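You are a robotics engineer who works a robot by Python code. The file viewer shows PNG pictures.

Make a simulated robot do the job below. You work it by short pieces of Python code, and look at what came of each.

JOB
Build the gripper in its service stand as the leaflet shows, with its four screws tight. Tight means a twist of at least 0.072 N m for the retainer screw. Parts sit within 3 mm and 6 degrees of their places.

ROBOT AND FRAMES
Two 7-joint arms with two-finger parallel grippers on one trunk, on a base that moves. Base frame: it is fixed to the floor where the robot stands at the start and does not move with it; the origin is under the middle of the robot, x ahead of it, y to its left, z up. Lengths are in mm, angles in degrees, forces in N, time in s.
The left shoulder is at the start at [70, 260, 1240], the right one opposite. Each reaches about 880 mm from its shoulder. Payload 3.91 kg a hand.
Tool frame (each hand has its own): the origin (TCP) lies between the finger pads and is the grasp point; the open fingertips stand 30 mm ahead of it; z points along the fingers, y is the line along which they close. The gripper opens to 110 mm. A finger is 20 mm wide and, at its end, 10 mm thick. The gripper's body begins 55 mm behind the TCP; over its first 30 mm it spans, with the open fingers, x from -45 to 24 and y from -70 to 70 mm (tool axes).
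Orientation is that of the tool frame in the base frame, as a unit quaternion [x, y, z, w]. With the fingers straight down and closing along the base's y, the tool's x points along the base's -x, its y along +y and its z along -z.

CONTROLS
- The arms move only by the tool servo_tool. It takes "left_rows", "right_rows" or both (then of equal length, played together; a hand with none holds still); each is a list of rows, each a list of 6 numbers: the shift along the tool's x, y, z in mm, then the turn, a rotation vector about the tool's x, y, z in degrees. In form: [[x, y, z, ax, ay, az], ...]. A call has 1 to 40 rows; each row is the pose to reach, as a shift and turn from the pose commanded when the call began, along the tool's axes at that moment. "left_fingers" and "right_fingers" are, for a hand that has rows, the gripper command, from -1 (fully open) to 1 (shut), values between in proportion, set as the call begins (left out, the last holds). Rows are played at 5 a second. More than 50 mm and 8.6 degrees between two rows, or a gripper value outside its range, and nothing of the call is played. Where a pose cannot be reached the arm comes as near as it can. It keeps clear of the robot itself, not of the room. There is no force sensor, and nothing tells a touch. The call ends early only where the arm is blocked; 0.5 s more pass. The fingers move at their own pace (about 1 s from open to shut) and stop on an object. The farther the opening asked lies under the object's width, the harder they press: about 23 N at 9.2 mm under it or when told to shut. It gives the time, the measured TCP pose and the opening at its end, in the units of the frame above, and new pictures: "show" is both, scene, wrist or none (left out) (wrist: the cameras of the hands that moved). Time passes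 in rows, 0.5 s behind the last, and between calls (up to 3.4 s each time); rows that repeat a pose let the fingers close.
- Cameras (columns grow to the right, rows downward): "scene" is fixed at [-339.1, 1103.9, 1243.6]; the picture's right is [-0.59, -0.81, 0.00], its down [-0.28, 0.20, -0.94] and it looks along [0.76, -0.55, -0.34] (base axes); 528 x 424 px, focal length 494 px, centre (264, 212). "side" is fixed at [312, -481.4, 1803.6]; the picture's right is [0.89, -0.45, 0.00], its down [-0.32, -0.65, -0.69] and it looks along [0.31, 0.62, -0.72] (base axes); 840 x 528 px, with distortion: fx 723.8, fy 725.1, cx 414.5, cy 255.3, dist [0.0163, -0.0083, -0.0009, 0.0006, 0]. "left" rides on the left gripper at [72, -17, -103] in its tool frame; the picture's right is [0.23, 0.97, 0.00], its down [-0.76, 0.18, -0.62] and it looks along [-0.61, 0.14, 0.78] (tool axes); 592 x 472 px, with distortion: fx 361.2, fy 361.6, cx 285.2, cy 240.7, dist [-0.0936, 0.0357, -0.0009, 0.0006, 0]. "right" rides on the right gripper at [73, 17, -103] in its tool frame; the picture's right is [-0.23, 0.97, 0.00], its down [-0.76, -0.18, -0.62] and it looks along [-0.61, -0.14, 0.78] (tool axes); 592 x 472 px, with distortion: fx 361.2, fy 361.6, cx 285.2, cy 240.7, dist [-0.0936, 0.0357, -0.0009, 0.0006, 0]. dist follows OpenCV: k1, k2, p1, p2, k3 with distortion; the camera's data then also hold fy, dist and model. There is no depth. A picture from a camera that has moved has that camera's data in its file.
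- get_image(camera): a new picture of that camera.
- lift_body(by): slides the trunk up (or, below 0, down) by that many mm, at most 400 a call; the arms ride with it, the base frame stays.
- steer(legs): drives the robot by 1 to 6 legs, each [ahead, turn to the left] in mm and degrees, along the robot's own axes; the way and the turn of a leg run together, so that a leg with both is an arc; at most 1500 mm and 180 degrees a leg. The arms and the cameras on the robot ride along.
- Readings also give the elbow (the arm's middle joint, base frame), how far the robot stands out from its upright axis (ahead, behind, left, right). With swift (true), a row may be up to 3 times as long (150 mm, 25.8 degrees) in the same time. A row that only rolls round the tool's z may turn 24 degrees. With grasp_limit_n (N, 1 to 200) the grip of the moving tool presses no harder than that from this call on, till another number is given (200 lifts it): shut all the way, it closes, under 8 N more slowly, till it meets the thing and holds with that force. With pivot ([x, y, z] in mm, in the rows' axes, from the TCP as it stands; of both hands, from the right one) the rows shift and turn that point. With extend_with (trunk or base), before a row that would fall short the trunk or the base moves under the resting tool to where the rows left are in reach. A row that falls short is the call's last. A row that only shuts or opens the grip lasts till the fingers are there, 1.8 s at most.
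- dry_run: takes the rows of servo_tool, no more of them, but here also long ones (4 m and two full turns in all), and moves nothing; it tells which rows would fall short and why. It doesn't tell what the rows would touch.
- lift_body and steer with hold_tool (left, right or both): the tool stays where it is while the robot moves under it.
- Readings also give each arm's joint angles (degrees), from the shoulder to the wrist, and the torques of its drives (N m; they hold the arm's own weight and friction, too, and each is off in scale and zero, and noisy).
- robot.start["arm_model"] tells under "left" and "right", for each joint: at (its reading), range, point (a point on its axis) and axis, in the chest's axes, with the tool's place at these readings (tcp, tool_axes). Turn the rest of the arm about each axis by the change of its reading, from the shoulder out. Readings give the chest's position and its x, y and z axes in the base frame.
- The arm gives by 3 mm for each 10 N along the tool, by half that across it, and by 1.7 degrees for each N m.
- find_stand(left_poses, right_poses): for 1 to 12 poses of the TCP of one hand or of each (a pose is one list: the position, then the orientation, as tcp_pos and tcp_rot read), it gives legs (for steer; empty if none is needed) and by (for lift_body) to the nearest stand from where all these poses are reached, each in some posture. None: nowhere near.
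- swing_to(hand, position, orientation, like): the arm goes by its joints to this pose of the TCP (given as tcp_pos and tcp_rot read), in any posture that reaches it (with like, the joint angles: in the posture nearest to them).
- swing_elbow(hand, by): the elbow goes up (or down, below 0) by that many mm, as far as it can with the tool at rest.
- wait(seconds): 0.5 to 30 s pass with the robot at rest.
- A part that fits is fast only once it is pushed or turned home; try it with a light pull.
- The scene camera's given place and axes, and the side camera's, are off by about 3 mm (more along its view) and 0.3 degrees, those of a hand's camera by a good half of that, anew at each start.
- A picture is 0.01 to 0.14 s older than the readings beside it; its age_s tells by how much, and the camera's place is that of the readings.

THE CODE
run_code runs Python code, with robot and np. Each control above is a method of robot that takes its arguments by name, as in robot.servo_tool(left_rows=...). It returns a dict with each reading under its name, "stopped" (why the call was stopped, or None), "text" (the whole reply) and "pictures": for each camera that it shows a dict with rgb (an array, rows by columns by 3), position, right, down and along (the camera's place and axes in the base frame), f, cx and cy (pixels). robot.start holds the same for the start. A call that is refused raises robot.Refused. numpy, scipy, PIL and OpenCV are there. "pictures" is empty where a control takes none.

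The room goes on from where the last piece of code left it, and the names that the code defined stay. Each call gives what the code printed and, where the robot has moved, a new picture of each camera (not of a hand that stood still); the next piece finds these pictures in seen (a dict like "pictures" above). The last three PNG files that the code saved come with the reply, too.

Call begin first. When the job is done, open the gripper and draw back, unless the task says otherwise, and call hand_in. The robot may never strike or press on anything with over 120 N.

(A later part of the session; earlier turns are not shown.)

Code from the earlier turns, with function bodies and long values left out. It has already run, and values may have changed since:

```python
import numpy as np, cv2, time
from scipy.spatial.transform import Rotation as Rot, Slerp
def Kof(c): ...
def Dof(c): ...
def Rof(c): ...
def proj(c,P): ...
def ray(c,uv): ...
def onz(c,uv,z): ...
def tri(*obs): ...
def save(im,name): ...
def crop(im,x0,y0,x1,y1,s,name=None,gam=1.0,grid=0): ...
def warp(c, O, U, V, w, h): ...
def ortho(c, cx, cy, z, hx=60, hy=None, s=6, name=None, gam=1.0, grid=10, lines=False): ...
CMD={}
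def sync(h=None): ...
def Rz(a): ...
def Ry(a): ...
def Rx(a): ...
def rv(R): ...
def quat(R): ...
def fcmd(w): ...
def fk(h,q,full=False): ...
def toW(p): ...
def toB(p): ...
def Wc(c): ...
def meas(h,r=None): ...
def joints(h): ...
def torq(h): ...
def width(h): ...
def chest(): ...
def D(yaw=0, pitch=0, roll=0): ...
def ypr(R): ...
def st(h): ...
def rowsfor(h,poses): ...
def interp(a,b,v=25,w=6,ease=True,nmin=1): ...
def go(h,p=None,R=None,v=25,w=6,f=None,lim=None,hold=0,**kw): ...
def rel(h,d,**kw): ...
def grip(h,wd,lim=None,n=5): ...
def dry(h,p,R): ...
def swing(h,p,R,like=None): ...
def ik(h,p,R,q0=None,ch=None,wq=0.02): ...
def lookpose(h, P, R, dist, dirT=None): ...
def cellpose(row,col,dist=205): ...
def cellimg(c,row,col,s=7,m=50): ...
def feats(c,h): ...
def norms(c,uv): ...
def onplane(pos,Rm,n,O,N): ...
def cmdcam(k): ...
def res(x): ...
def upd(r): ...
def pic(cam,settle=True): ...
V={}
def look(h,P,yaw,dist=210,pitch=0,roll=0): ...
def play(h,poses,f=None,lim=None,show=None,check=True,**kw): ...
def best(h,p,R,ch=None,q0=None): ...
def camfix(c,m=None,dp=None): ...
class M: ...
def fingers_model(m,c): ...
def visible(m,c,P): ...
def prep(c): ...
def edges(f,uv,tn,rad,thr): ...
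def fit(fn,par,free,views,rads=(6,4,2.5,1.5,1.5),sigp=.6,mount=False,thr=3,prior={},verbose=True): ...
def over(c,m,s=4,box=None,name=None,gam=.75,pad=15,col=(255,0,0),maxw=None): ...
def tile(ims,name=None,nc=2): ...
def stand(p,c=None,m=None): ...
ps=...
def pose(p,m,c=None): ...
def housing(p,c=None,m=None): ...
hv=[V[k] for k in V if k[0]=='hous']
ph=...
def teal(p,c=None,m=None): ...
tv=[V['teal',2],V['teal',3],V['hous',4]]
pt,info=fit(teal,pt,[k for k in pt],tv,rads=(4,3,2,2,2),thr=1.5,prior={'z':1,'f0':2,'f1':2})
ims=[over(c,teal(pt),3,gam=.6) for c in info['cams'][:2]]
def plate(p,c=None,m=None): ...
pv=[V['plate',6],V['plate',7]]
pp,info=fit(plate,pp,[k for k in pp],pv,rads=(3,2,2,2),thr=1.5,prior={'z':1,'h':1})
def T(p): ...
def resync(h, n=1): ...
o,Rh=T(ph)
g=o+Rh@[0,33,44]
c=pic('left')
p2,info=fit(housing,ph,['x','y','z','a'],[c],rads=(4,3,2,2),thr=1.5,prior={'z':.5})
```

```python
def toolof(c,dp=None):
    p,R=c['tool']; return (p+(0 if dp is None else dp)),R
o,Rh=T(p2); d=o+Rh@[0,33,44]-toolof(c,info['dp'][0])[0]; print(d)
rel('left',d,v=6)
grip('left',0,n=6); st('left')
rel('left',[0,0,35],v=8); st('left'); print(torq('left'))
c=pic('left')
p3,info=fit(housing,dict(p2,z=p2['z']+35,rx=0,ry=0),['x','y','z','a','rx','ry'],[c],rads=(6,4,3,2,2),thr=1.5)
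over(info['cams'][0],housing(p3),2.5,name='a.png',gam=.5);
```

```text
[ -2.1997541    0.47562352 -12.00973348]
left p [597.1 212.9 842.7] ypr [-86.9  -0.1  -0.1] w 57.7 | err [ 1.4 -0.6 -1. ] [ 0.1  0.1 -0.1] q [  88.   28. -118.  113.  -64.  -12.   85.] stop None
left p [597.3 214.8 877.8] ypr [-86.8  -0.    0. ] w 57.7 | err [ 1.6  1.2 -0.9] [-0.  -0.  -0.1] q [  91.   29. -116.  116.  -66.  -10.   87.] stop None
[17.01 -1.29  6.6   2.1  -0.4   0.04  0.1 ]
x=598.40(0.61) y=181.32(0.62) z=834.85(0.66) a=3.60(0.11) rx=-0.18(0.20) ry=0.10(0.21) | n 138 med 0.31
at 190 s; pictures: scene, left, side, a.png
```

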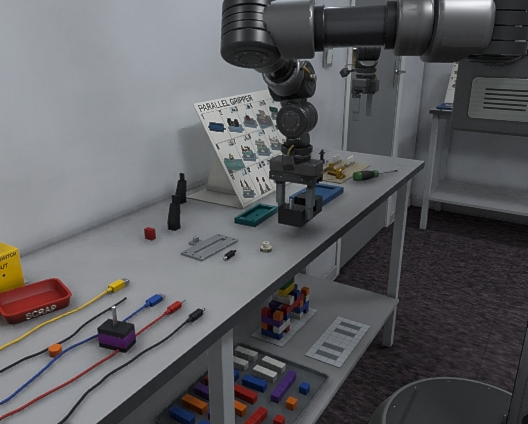

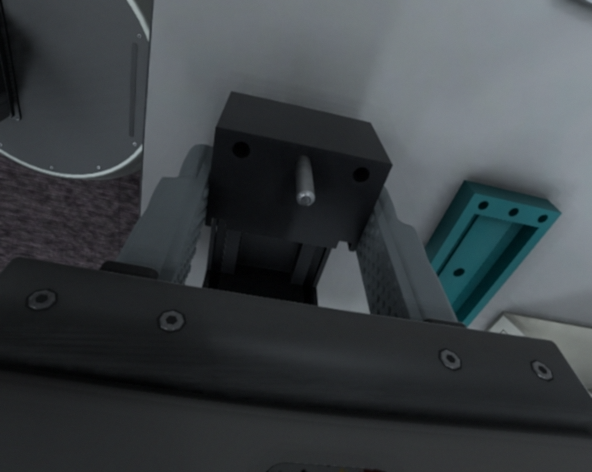

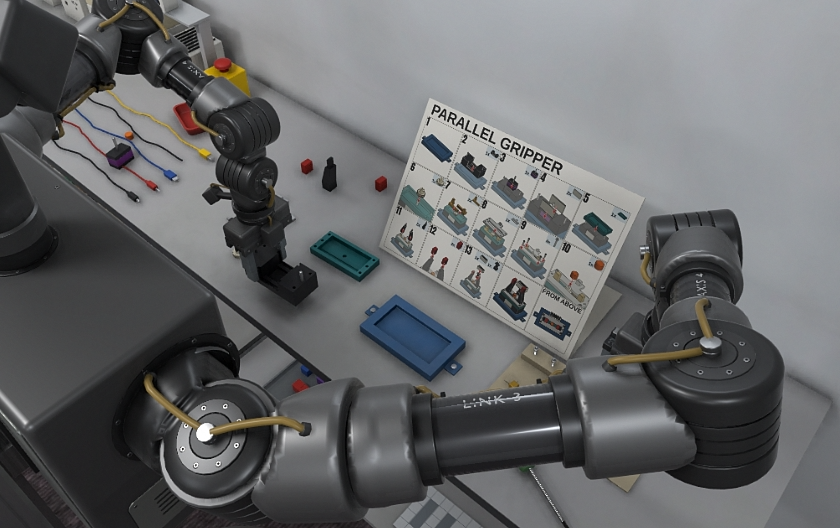

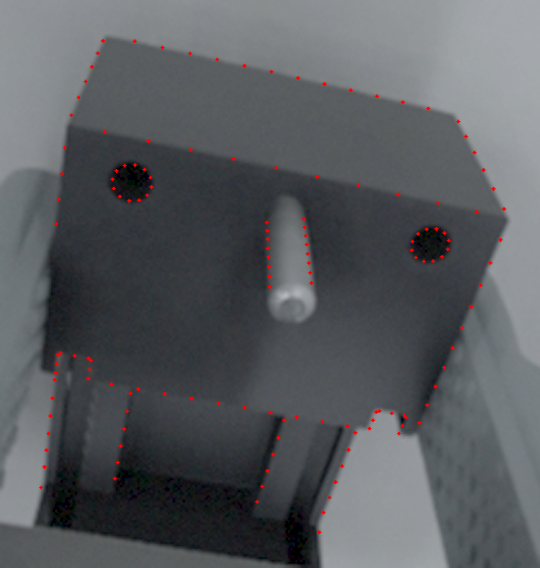

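```python
lib5=r'''
HELD={}
def pose(p,m,c=None):
    R=Rz(p['a'])@Ry(p.get('ry',0))@Rx(p.get('rx',0)); m.at([p['x'],p['y'],p['z']],R); return m
def T(p): return np.array([p['x'],p['y'],p['z']]),Rz(p['a'])@Ry(p.get('ry',0))@Rx(p.get('rx',0))
def setT(p,o,R):
    e=Rot.from_matrix(R).as_euler('ZYX',degrees=True); return dict(p,x=o[0],y=o[1],z=o[2],a=e[0],ry=e[1],rx=e[2])
def toolof(c,dp=None):
    p,R=c['tool']; return (p+(0 if dp is None else dp)),R
def sethold(h,p,c,dp):
    tp,tR=toolof(c,dp); o,R=T(p); HELD[h]=(tR.T@(o-tp),tR.T@R); print('held',HELD[h][0].round(2))
def predict(h,p,tool=None):
    tp,tR=tool or meas(h); return setT(p,tp+tR@HELD[h][0],tR@HELD[h][1])
def toolfor(h,o,R):
    tR=R@HELD[h][1].T; return np.array(o,float)-tR@HELD[h][0],tR
def correct(h,p,o,R,v=6,rot=True,**kw):
    # the part is at p; shift the command so that it comes to (o,R)
    o0,R0=T(p); dR=R@R0.T if rot is True else (Rz(rv(R@R0.T)[2]) if rot=='z' else np.eye(3))
    cp,cR=CMD[h]; off=cR@HELD[h][0]
    return go(h,cp+(np.array(o)-o0)+off-dR@off,dR@cR,v=v,**kw)
def withstatic(fn,static):
    def f(p,c=None):
        m=M(); static(m); return fn(p,c,m)
    return f
def diff(p,o,R):
    o0,R0=T(p); print('  off by',(o0-o).round(2),'rot',rv(R0@R.T).round(2))
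def standtop(m):
    p=ps; m.at([p['x'],p['y'],0],p['a']); a,b,ia,ib,zt,zf=p['hx'],p['hy'],p['ix'],p['iy'],p['zt'],p['zf']
    m.rect(-a,a,-b,b,zt,20); m.rect(-ia,ia,-ib,ib,zt,16); m.solid(-a,a,-b,b,800,zf)
    for s in(1,-1): m.solid(s*ia,s*a,-b,b,800,zt); m.solid(-a,a,s*ib,s*b,800,zt)
'''
open('lib5.py','w').write(lib5); exec(lib5)
sethold('left',p3,c,info['dp'][0])
So=np.array([ps['x'],ps['y'],0]); SR=Rz(ps['a'])
rel('left',[0,0,20])
tp,tR=toolfor('left',So+[0,0,850],SR); go('left',tp,tR,v=20)
tp,tR=toolfor('left',So+[0,0,825],SR); go('left',tp,tR,v=10); st('left')
c=pic('left'); F_=withstatic(housing,standtop)
p4,info=fit(F_,predict('left',ph),['x','y','z','a','rx','ry'],[c],rads=(4,3,2,2),thr=1.5,sigp=1); diff(p4,So+[0,0,825],SR); print(info['dp'])
over(info['cams'][0],F_(p4),2.5,name='a.png',gam=.5);
```

```text
held [-33.39  -0.95  42.95]
left p [674.9 -29.6 868.3] ypr [-90.2  -0.    0. ] w 57.7 | err [-0.2  0.9  0.2] [-0.2  0.1 -0.1] q [  88.   -9. -114.   72.  -67.    5.   82.] stop None
x=675.68(0.18) y=-63.39(0.25) z=825.21(0.51) a=0.30(0.13) rx=-0.03(0.29) ry=-0.05(0.23) | n 191 med 0.36
  off by [1.51 0.41 0.21] rot [-0.03 -0.05  0.03]
[[ 1.54818377 -0.72953228 -0.30644679]]
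at 196 s; pictures: scene, left, side, a.png
```

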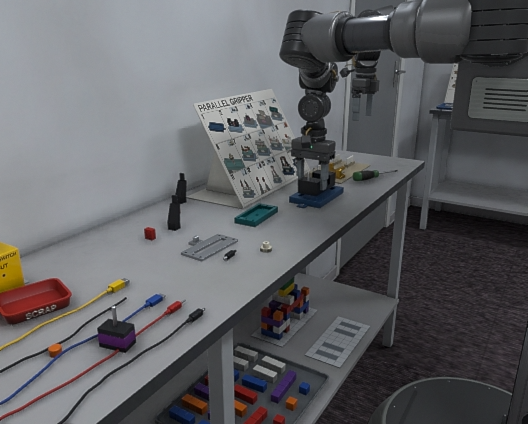

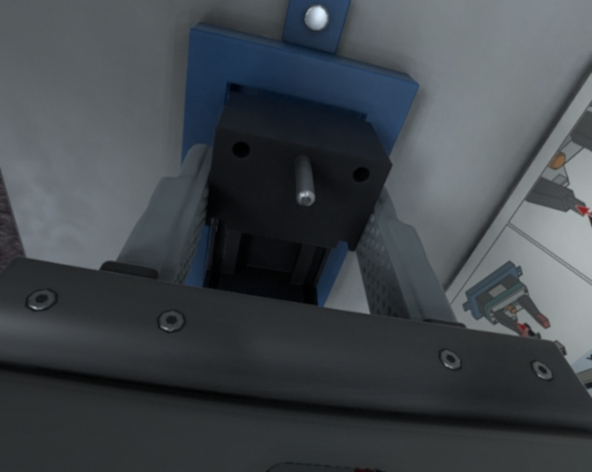

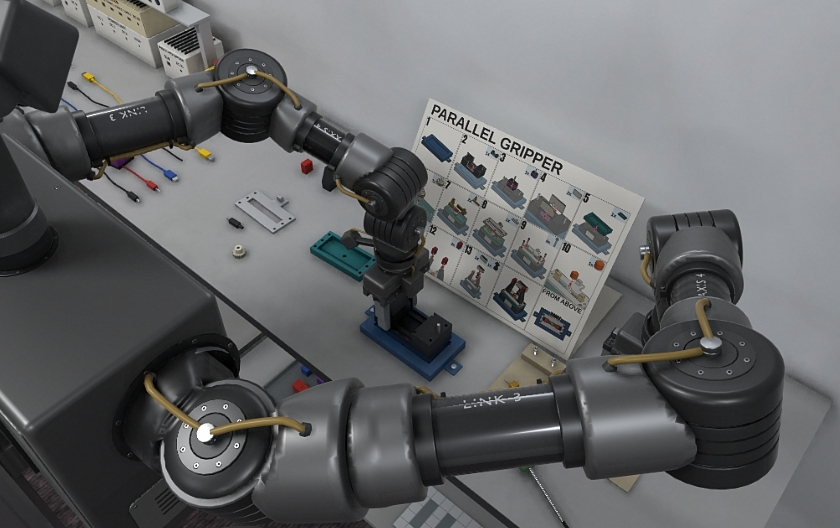

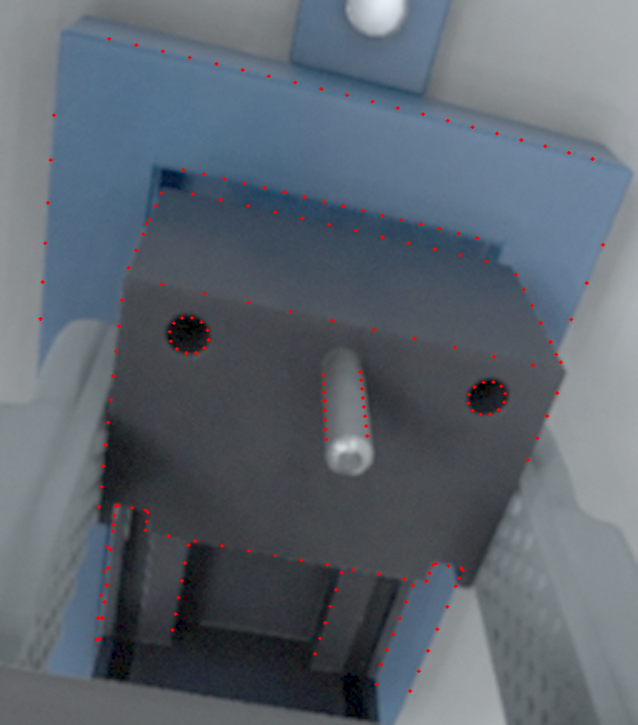

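```python
correct('left',p4,So+[0,0,820],SR)
go('right',[680,-330,980],D(90,20))
def observe(h,P,yaw,pitch,dist,roll=0):
    R=D(yaw,pitch,roll); go(h,lookpose(h,P,R,dist),R); st(h)
observe('right',[674,-100,830],90,35,230)
cl=pic('left');cr=pic('right')
p4,info=fit(F_,predict('left',ph),['x','y','z','a','rx','ry'],[cl,cr],rads=(4,3,2,2),thr=1.5,sigp=1); diff(p4,So+[0,0,820],SR); print(info['dp'])
tile([over(c,F_(p4),2.5,gam=.5) for c in info['cams']],'a.png');
for c in(cl,cr): fit(F_,p4,['x','y','z','a'],[c],rads=(2,2),thr=1.5,sigp=1)
```

```text
right p [ 665.6 -167.3  918.7] ypr [90.2 35.2 -0.2] w 109.8 | err [-2.4  1.3 -0.1] [ 0.2 -0.1  0.1] q [  82.   45. -100.  105.  -46.    9.   59.] stop None
x=673.93(0.13) y=-64.02(0.15) z=819.83(0.16) a=0.42(0.07) rx=0.19(0.10) ry=-0.02(0.14) | n 501 med 0.25
  off by [-0.24 -0.21 -0.17] rot [ 0.19 -0.02  0.15]
[[-0.28034348 -1.70004507 -1.49123547]
 [-0.73255277 -0.21902005 -0.6646199 ]]
x=673.85(0.18) y=-63.34(0.19) z=820.32(0.51) a=0.37(0.10) | n 175 med 0.40
x=673.87(0.15) y=-64.62(0.56) z=820.21(0.43) a=0.45(0.08) | n 317 med 0.22
at 204 s; pictures: scene, right, left, side, a.png
```

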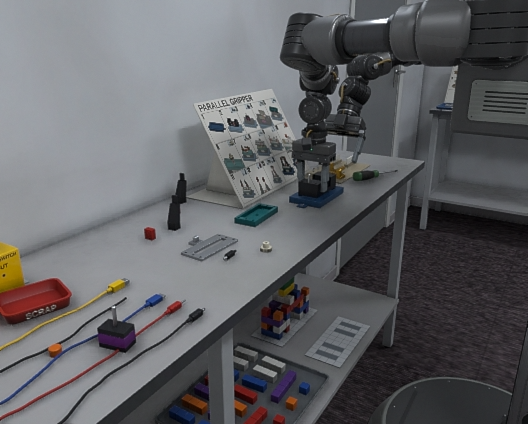

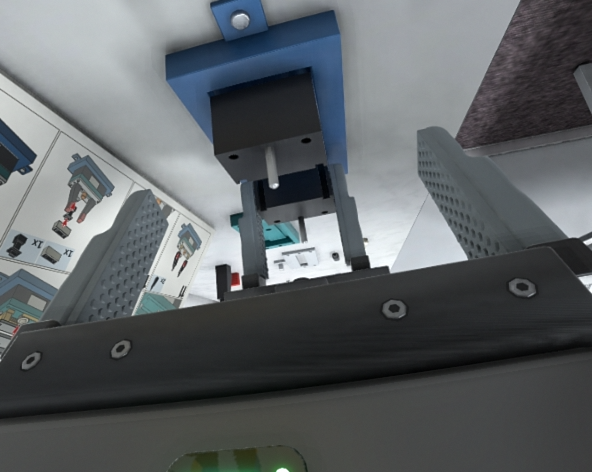

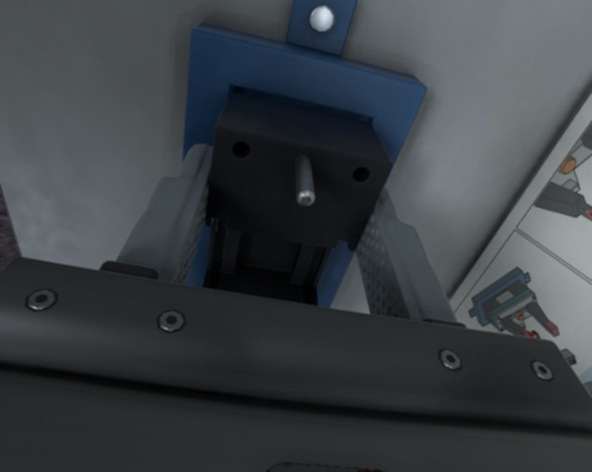

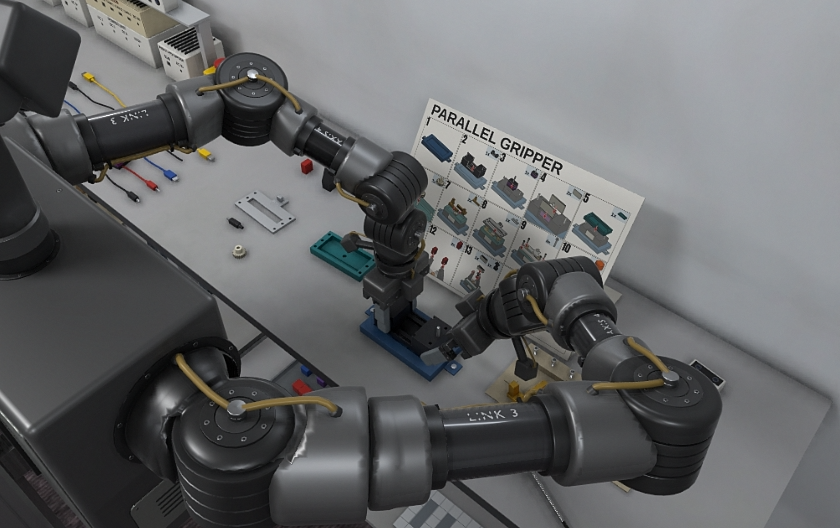

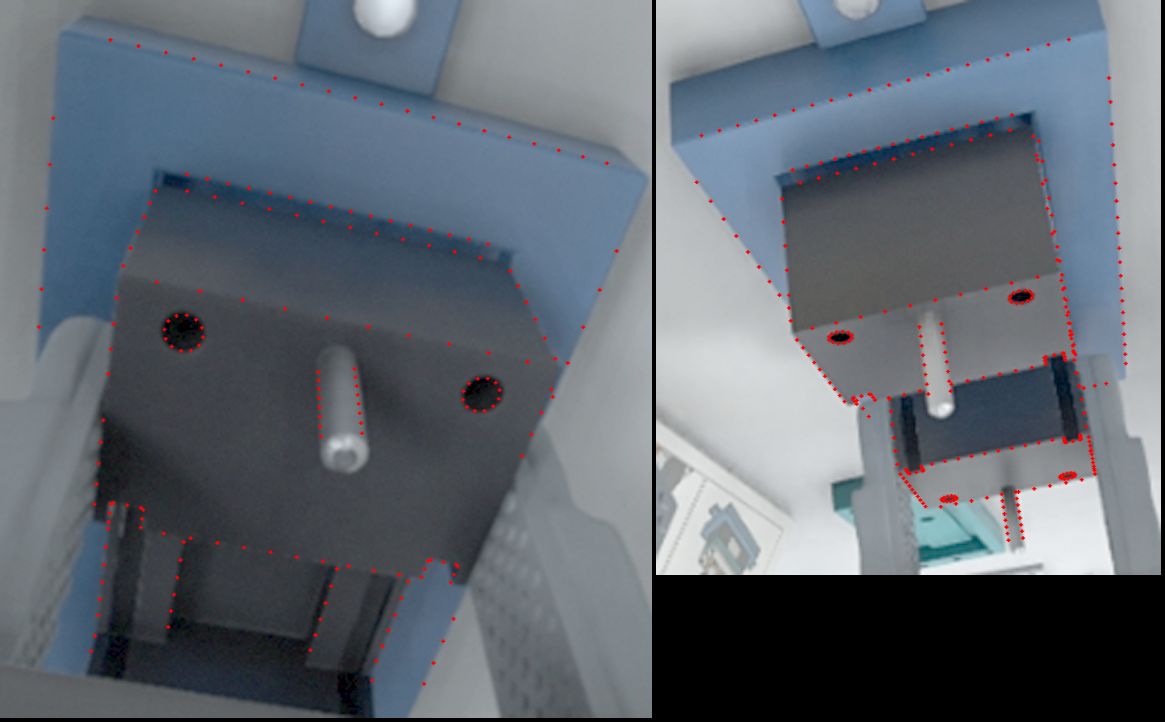

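```python
def jac(h):
    q=joints(h); cp,cR=chest(); a,B=fk(h,q); J=np.zeros((6,7))
    for i in range(7):
        q2=q.copy(); q2[i]+=.05; a2,B2=fk(h,q2)
        J[:3,i]=cR@(a2-a)/1000/np.radians(.05); J[3:,i]=cR@rv(B2@B.T)/.05
    return J
def force(h,t0):
    J=jac(h); w=np.array([1,1,1,1,2,2,2.]); return np.linalg.lstsq(J[:3].T*w[:,None],-(torq(h)-t0)*w,rcond=None)[0]
correct('left',p4,So+[0,0,818],SR); t0=torq('left')
for k in range(5):
    rel('left',[0,0,-2.5],v=1.5)
    cr=pic('right'); p5,info=fit(F_,dict(p4,z=max(809,818-2.5*(k+1))),['x','y','z'],[cr],rads=(3,2,2),thr=1.5,sigp=1,prior={'y':.2})
    print('   cmd z',CMD['left'][0][2].round(1),'meas',meas('left')[0].round(1),'F',force('left',t0).round(1))
```

```text
x=673.65(0.14) y=-64.05(0.19) z=815.04(0.22) | n 308 med 0.19
   cmd z 858.4 meas [673.3 -30.  858.7] F [ 0.4 -0.1 -0.5]
x=674.15(0.14) y=-64.06(0.19) z=812.47(0.22) | n 316 med 0.21
   cmd z 855.9 meas [674.1 -30.5 854.8] F [-0.  -0.3 -0.9]
x=674.49(0.14) y=-64.08(0.19) z=809.36(0.21) | n 318 med 0.20
   cmd z 853.4 meas [674.1 -30.9 852.2] F [ 0.1 -0.1 -0.4]
x=674.40(0.14) y=-64.08(0.19) z=809.19(0.21) | n 315 med 0.22
   cmd z 850.9 meas [673.9 -31.1 852.2] F [0.4 1.  2.9]
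x=674.35(0.14) y=-64.05(0.19) z=809.13(0.22) | n 316 med 0.25
   cmd z 848.4 meas [673.8 -31.2 852.2] F [-0.5  1.   9.1]
at 210 s; pictures: scene, left, side
```

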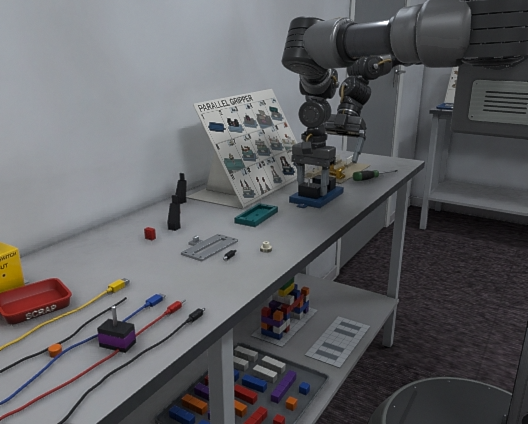

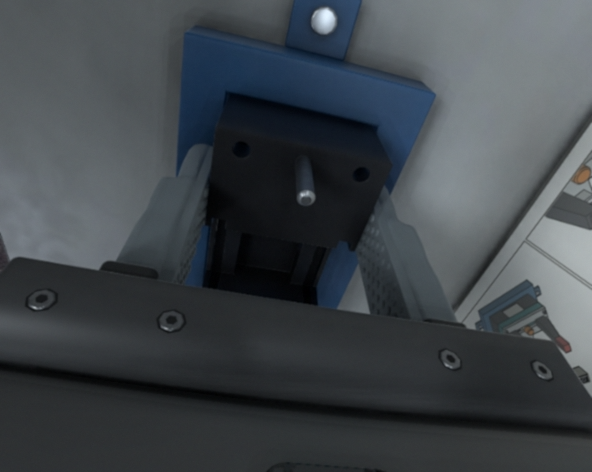

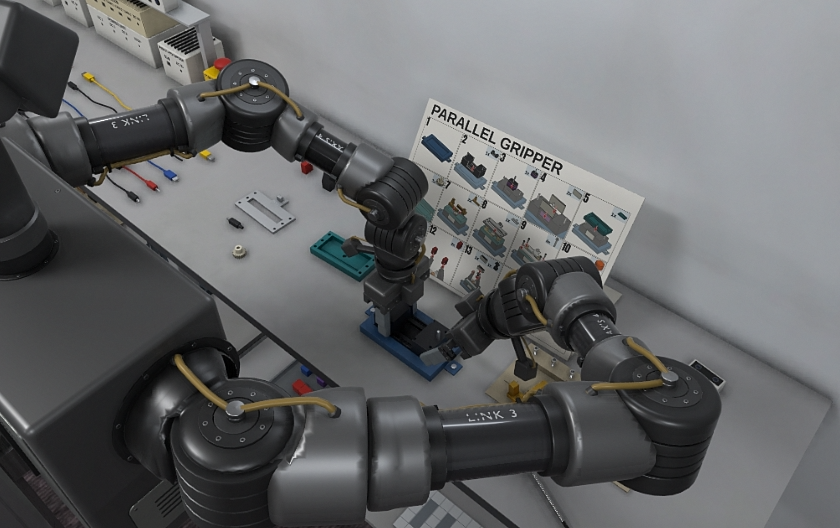

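```python
rel('left',[0,0,4],v=2); grip('left',80); rel('left',[0,0,100],v=20); st('left')
cl=pic('left'); cr=pic('right')
ph,info=fit(F_,p5,['x','y','z','a','h','hx','hy','g0','g1','gy','w','sill','sill2','mx','pr','sr','sx','sy'],[cl,cr],rads=(2,2,1.5),thr=1.5,sigp=1,prior={'z':.1})
go('left',[640,450,980],D(-90),f=-1,v=35)
for i,(yaw,d,pt_) in enumerate([(-90,220,0),(-20,220,15),(-180,230,0)]):
    try:
        V['motor',i]=look('left',[629,716,825],yaw,d,pt_); st('left')
    except RuntimeError as e: print(e)
tile([crop(V['motor',i],140,20,440,260,2.3,gam=.6) for i in range(3) if ('motor',i) in V],'a.png');
```

```text
left p [673.6 -30.2 952.1] ypr [-90.2  -0.3  -0. ] w 80.0 | err [-0.4  0.5 -0.3] [0.2 0.1 0.1] q [  98.   -8. -111.   79.  -70.   12.   87.] stop None
x=674.10(0.10) y=-64.18(0.14) z=809.13(0.10) a=0.37(0.06) h=38.20(0.20) hx=28.97(0.08) hy=62.20(0.15) g0=21.73(0.16) g1=26.51(0.20) gy=27.61(0.22) w=23.69(0.16) sill=15.22(1.44) sill2=8.73(3.04) mx=15.13(0.27) pr=2.34(0.10) sr=2.52(0.09) sx=20.10(0.12) sy=56.15(0.15) | n 663 med 0.19
left p [623.9 720.7 928.3] ypr [-90.2  -0.2  -0.1] w 109.7 | err [-0.1  1.9  0.6] [ 0.2  0.1 -0.2] q [ 102.   61. -134.   49.  -66.   26.   -9.] stop None
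left p [600.3 720.5 923.9] ypr [-20.1  15.    0.4] w 109.7 | err [ 0.5 -0.8  0.4] [ 0.4 -0.1 -0. ] q [  93.   78. -109.   63.  -63.   16.   58.] stop None
left p [635.  723.3 936.6] ypr [179.9   0.1  -0. ] w 109.7 | err [-0.2  1.3 -0.5] [ 0.   0.1 -0.1] q [  98.   58. -130.   41.  -70.   27. -104.] stop None
at 231 s; pictures: scene, left, side, a.png
```

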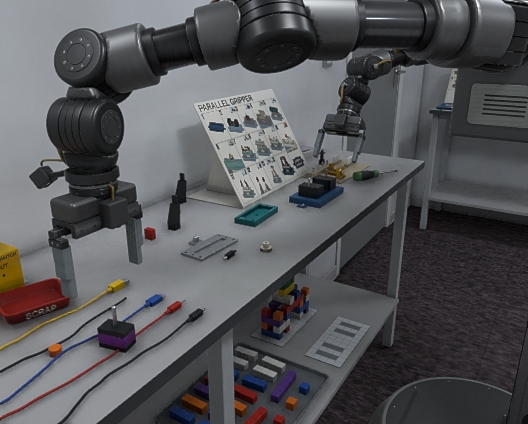

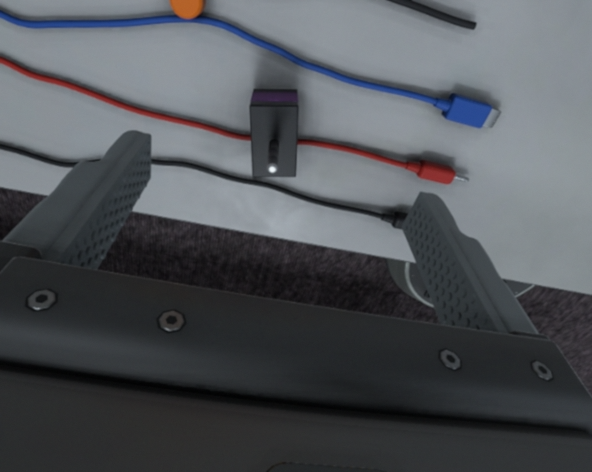

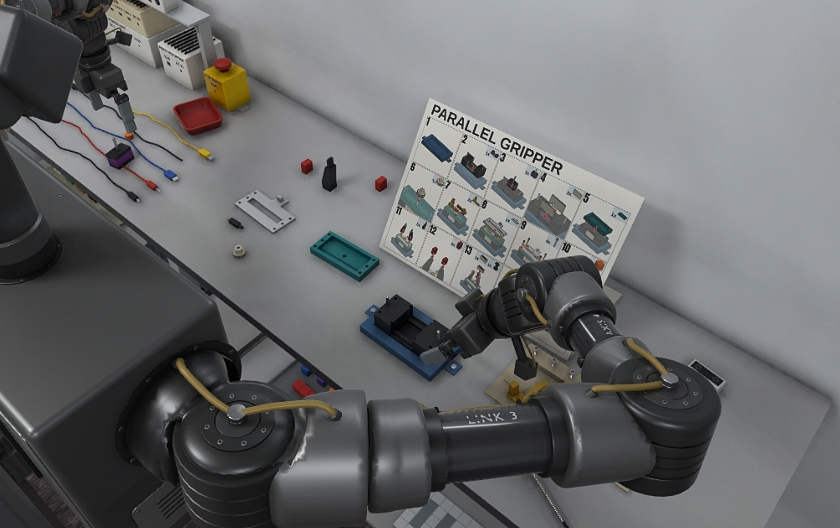

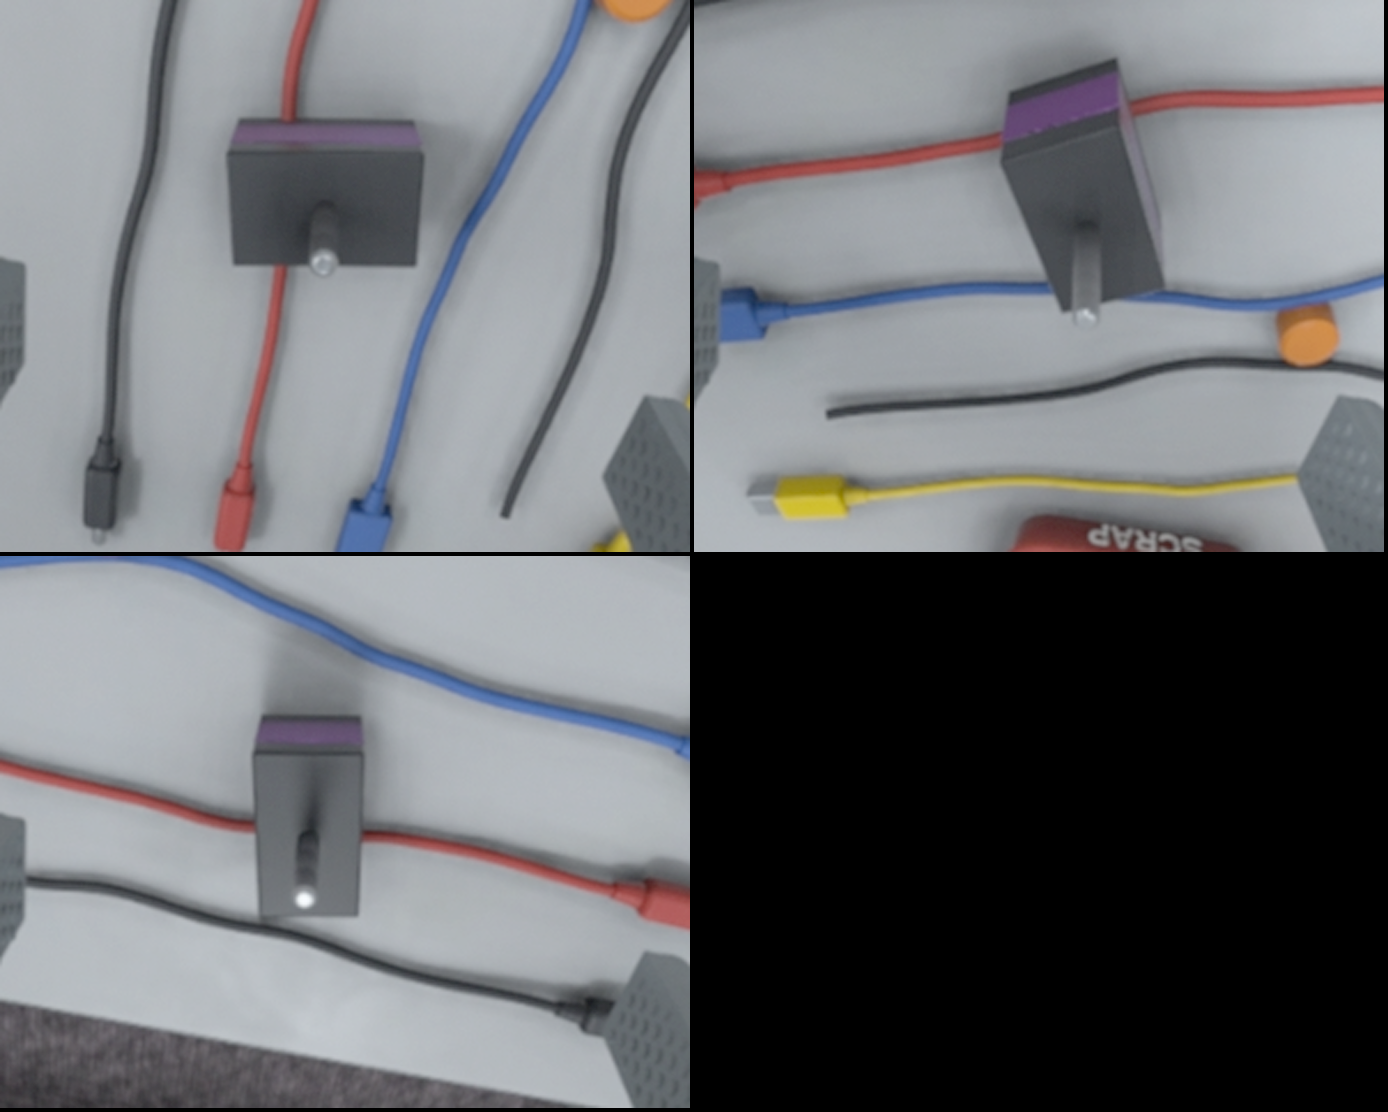

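```python
ph.update(sill=11.8,sill2=11.8,mx=14.9)
mv=[V['motor',i] for i in range(3)]
cs=[camfix(c) for c in mv]
def px(u,v,ox,oy,s,x0,y0): return ((u-ox+.5)/s-.5+x0,(v-oy+.5)/s-.5+y0)
f=lambda i,u,v:(cs[i],px(u,v,(694,0)[i!=1],(0,556)[i==2],2.3,140,20))
print(tri(f(0,323,263),f(1,1086,318),f(2,304,899)))
c1=tri(f(0,229,152),f(1,1124,122),f(2,260,915)); c2=tri(f(0,416,265),f(1,1061,310),f(2,363,752)); c3=tri(f(0,424,153),f(1,1164,287),f(2,254,752)); print(c1,c2,c3)
def motor(p,c=None,m=None):
    m=pose(p,m or M()); m.box(-p['hx'],p['hx'],-p['hy'],p['hy'],0,p['h'],12); m.cyl(p['ox'],p['oy'],p['sr'],p['h'],p['h']+p['sh'],top=False,bottom=False,ns=10); return m
o=(c1[0]+c2[0])/2; d=c3[0]-c1[0]
pm=dict(x=o[0],y=o[1],z=800,a=np.degrees(np.arctan2(d[1],d[0]))-90,hx=13.7,hy=22.5,h=o[2]-800,ox=0,oy=0,sr=2.8,sh=30)
pm,info=fit(motor,pm,['x','y','z','a','hx','hy','h','ox','oy','sr'],mv,rads=(3,2,2),thr=1.5,prior={'z':1})
tile([over(c,motor(pm),4,gam=.6) for c in info['cams']],'a.png',3);
```

```text
(array([619.03728201, 727.24107134, 863.89520028]), [1.3690139255189016, 0.9338415523626307, 0.9634930191501279])
(array([593.9690725 , 736.09471364, 830.11471609]), [2.3763161282559215, 2.0756763386250503, 0.6637455998936259]) (array([644.72772593, 718.43495716, 829.34398931]), [1.027801112051806, 0.9147678438418447, 1.1575410080909592]) (array([638.79713715, 745.35793224, 829.94220947]), [1.0194368456874219, 0.7408399077387329, 0.8185814958737483])
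x=619.19(0.37) y=727.33(0.37) z=798.82(0.71) a=-77.60(0.22) hx=13.98(0.08) hy=22.91(0.11) h=32.68(0.41) ox=0.05(0.14) oy=-0.03(0.18) sr=3.04(0.09) | n 284 med 0.21
at 231 s; pictures: a.png
```

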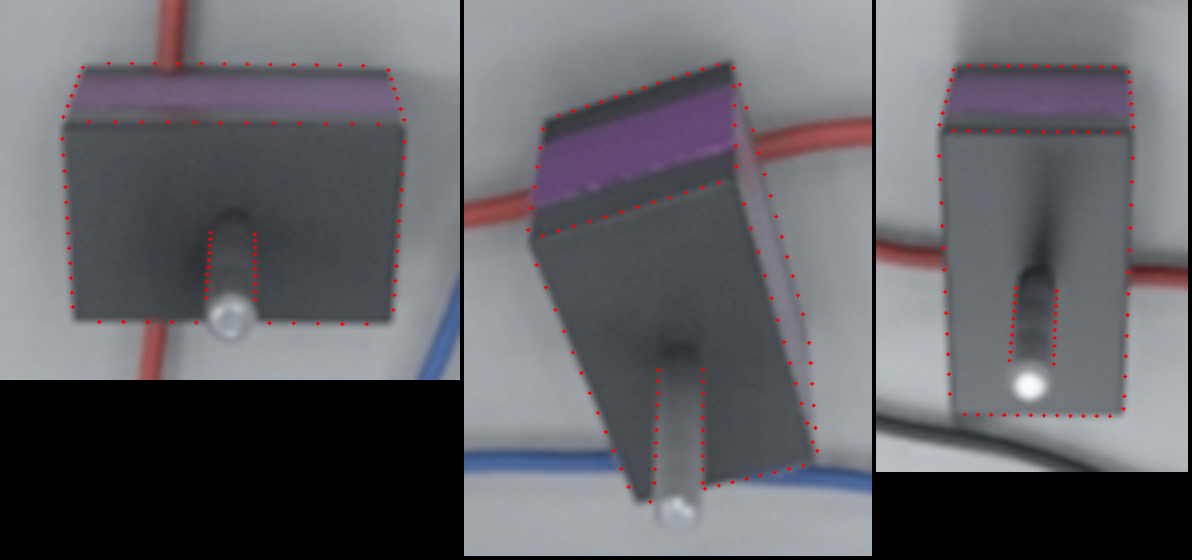

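```python
lib6=r'''
def approach(h,fn,p,g,dyaw,wd,up=60,near=12,free=('x','y','z','a'),thr=1.5,rads=(4,3,2,2),name='a.png',s=3,Rt=None):
    o,R=T(p); tR=D(p['a']+dyaw) if Rt is None else R@Rt; t=o+R@np.array(g,float)
    go(h,t+[0,0,up],tR,f=fcmd(wd),w=8); go(h,t+[0,0,near],v=15); st(h)
    c=pic(h); p2,info=fit(fn,p,list(free),[c],rads=rads,thr=thr,prior={'z':.4})
    over(info['cams'][0],fn(p2),s,name=name,gam=.6,maxw=700)
    o,R=T(p2); d=o+R@np.array(g,float)-toolof(c,info['dp'][0])[0]; print('to go',d.round(2))
    return p2,d
def inhand(h,fn,p,free=('x','y','z','a','rx','ry'),rads=(6,4,3,2,2),thr=1.5,name='a.png',s=3,prior={}):
    c=pic(h); p=dict(p); p.setdefault('rx',0); p.setdefault('ry',0)
    p3,info=fit(fn,p,list(free),[c],rads=rads,thr=thr,sigp=.01,prior=prior)
    over(info['cams'][0],fn(p3),s,name=name,gam=.6,maxw=700); sethold(h,p3,c,info['dp'][0]); return p3
def push(h,dz,step=1.5,fmax=8,t0=None,v=1.5,cb=None):
    t0=torq(h) if t0 is None else t0; n=int(np.ceil(abs(dz)/step)); z0=meas(h)[0][2]
    for k in range(n):
        rel(h,[0,0,-abs(dz)/n],v=v); F=force(h,t0)
        print('   cmd dz %.1f meas dz %.1f'%(-(k+1)*abs(dz)/n,meas(h)[0][2]-z0),'xy',meas(h)[0][:2].round(1),'F',F.round(1))
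        if cb: cb()
        if F[2]>fmax: break
    return t0
'''
open('lib6.py','w').write(lib6); exec(lib6)
pm.update(z=799.5,h=32,ox=0,oy=0,sr=3)
p2,d=approach('left',motor,pm,[0,0,42],-90,56)
rel('left',d,v=6); grip('left',0); rel('left',[0,0,50],v=10); st('left')
pm2=inhand('left',motor,dict(p2,z=p2['z']+50),name='b.png')
```

```text
left p [619.9 727.  853.1] ypr [-167.6   -0.    -0.1] w 55.8 | err [ 0.7 -0.3 -0.4] [ 0.1 -0.   0. ] q [  84.   59. -123.   39.  -61.   26.  -89.] stop None
x=620.06(0.62) y=726.98(0.61) z=799.68(0.36) a=-77.39(0.25) | n 106 med 0.32
to go [  0.13  -0.04 -11.12]
left p [620.6 727.8 893. ] ypr [-167.6   -0.    -0.1] w 27.3 | err [1.3 0.5 0.6] [ 0.1 -0.   0. ] q [  91.   61. -124.   42.  -66.   24.  -91.] stop None
x=619.96(0.20) y=727.08(0.25) z=852.27(0.40) a=-77.18(0.39) rx=-0.54(0.26) ry=0.54(0.30) | n 77 med 0.18
held [-0.79  0.68 40.43]
at 239 s; pictures: scene, left, side, a.png, b.png
```

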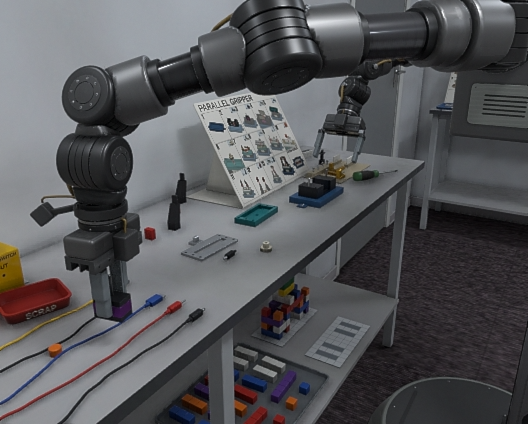

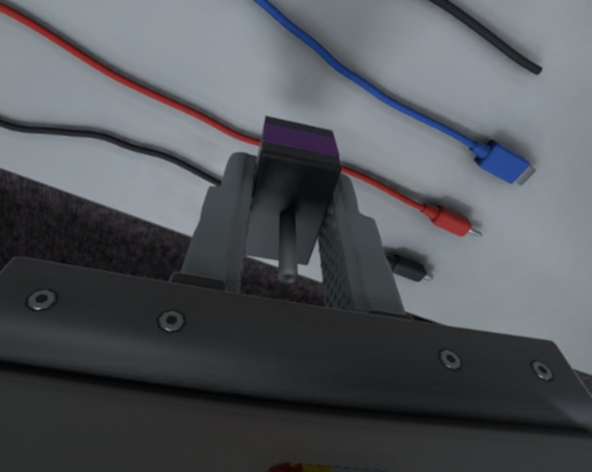

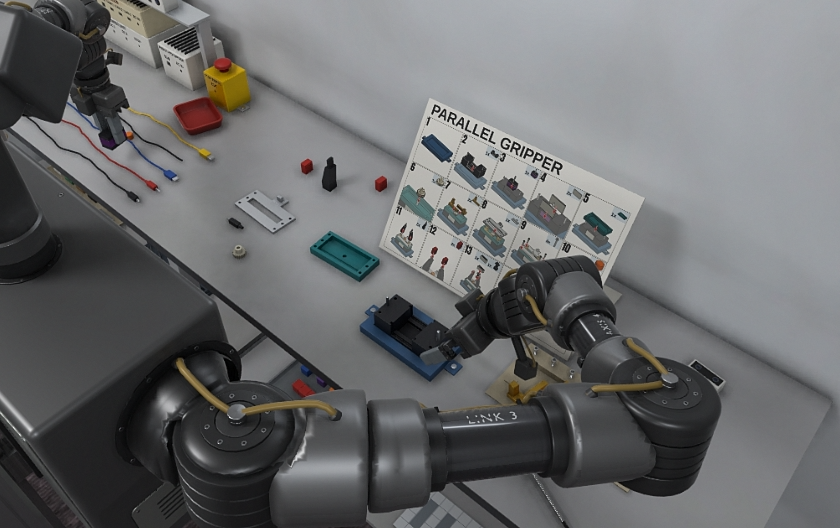

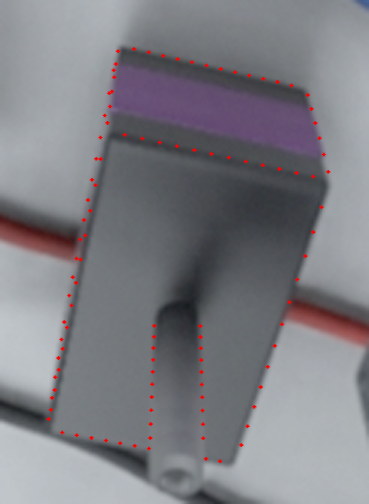

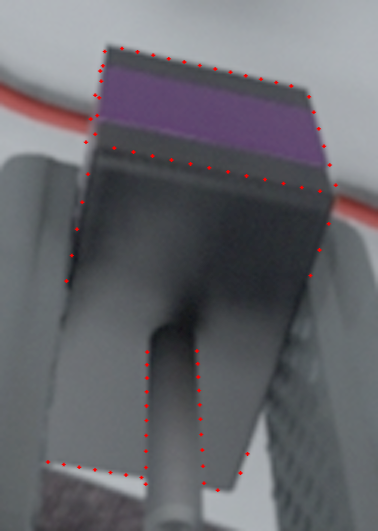

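```python
HELD['left']=(np.array([-0.5,0.6,41.3]),HELD['left'][1]@Rot.from_rotvec([.54,-.54,0],degrees=True).as_matrix())
Ho,HR=T(ph); Ho2=np.r_[Ho[:2],0]
def st_h(m): standtop(m); housing(ph,None,m)
go('right',[620,-260,980],D(60,30))
tp,tR=toolfor('left',[640,400,915],Rz(0)); go('left',tp,tR,v=30)
tp,tR=toolfor('left',Ho2+[0,0,900],HR); go('left',tp,tR,v=30); st('left')
tp,tR=toolfor('left',Ho2+[0,0,851],HR); go('left',tp,tR,v=10); st('left')
for yaw,pt_,d in [(30,40,250),(40,40,250),(50,40,250),(20,35,250)]:
    R=D(yaw,pt_); p=lookpose('right',Ho2+[0,0,850],R,d); print(yaw,p.round(0),best('right',p,R,q0=joints('right'))[0].round(0),dry('right',p,R))
```

```text
left p [673.6 -64.9 940.8] ypr [-90.   -0.1  -0.1] w 27.3 | err [ 0.  -1.  -0.5] [-0.1 -0.   0.1] q [  96.  -13. -110.   71.  -71.   13.   85.] stop None
left p [673.9 -61.9 891.3] ypr [-90.   -0.1  -0.1] w 27.3 | err [ 0.3  2.  -1. ] [-0.1 -0.   0.1] q [  91.  -14. -114.   68.  -68.   10.   83.] stop None
30 [ 589. -104.  942.] [  96.   18. -123.  139.  -59.  -58.  172.] every row is in reach
40 [ 598. -118.  942.] [  82.   37. -103.  137.  -53.  -50.  132.] every row is in reach
50 [ 608. -130.  942.] [ 73.  46. -90. 133. -49. -37. 109.] every row is in reach
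20 [592. -86. 950.] [ 114.    4. -147.  136.  -23.  -50.  172.] right hand would fall short: row 1 (row 1: joint 7 at its end (1 is at the shoulder); short by 31.0 mm and 7.0 degrees; another posture of the arm reaches the last pose; with extend_with the robot looks for a place from which the rows are in reach)
at 250 s; pictures: scene, right, left, side
```

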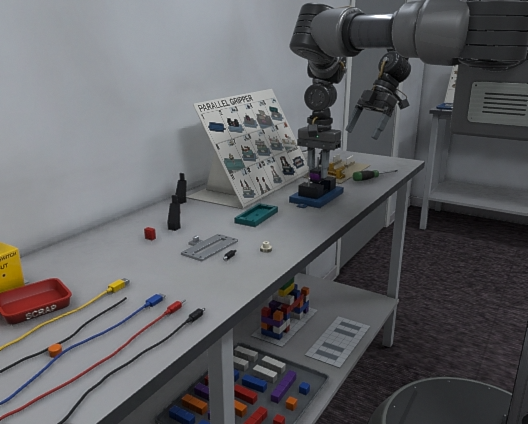

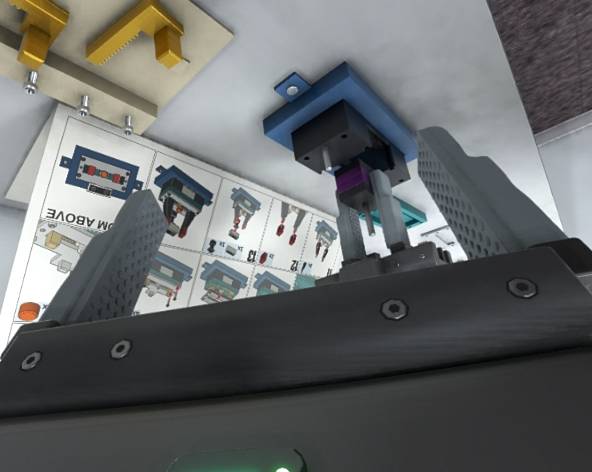

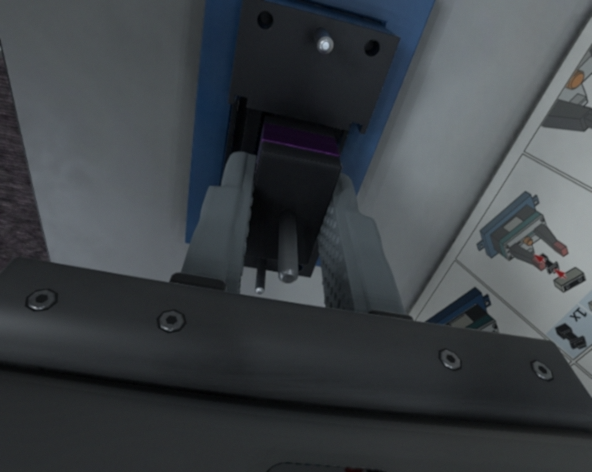

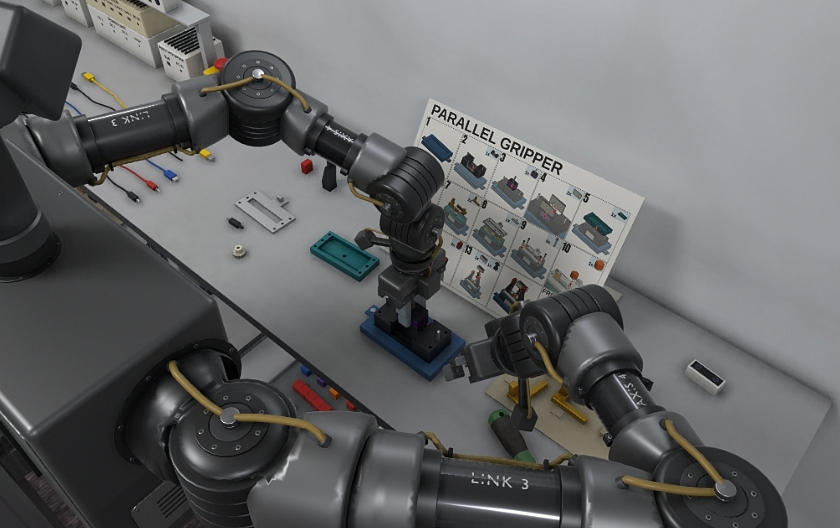

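```python
observe('right',Ho2+[0,0,845],45,36,245)
F_=withstatic(motor,st_h)
cl=pic('left');cr=pic('right')
p4,info=fit(F_,predict('left',pm),['x','y','z','a'],[cl,cr],rads=(4,3,2,2),thr=1.5,sigp=1); diff(p4,Ho2+[0,0,851],HR); print(info['dp'])
def boxat(c,P,r):
    u=proj(c,P)[0]; return [max(0,u[0]-r),max(0,u[1]-r),u[0]+r,u[1]+r]
def show2(info,m,P,r=(80,60),name='a.png',gam=.55):
    tile([over(c,m,350/rr,box=boxat(c,P,rr),gam=gam) for c,rr in zip(info['cams'],r)],name)
show2(info,F_(p4),Ho2+[0,0,860])
```

```text
right p [ 608.6 -118.   939.6] ypr [45.2 36.   0.2] w 109.8 | err [-1.9 -0.9 -1.4] [0.1 0.1 0.3] q [  82.   38. -100.  133.  -54.  -40.  126.] stop None
x=675.27(0.09) y=-63.90(0.11) z=850.56(0.15) a=2.29(0.37) | n 635 med 0.37
  off by [ 1.17  0.28 -0.44] rot [-0.16 -0.18  1.93]
[[ 1.09215248 -0.65031414 -0.53184256]
 [-1.23179119  0.10037292 -0.66168394]]
at 253 s; pictures: scene, right, side, a.png
```

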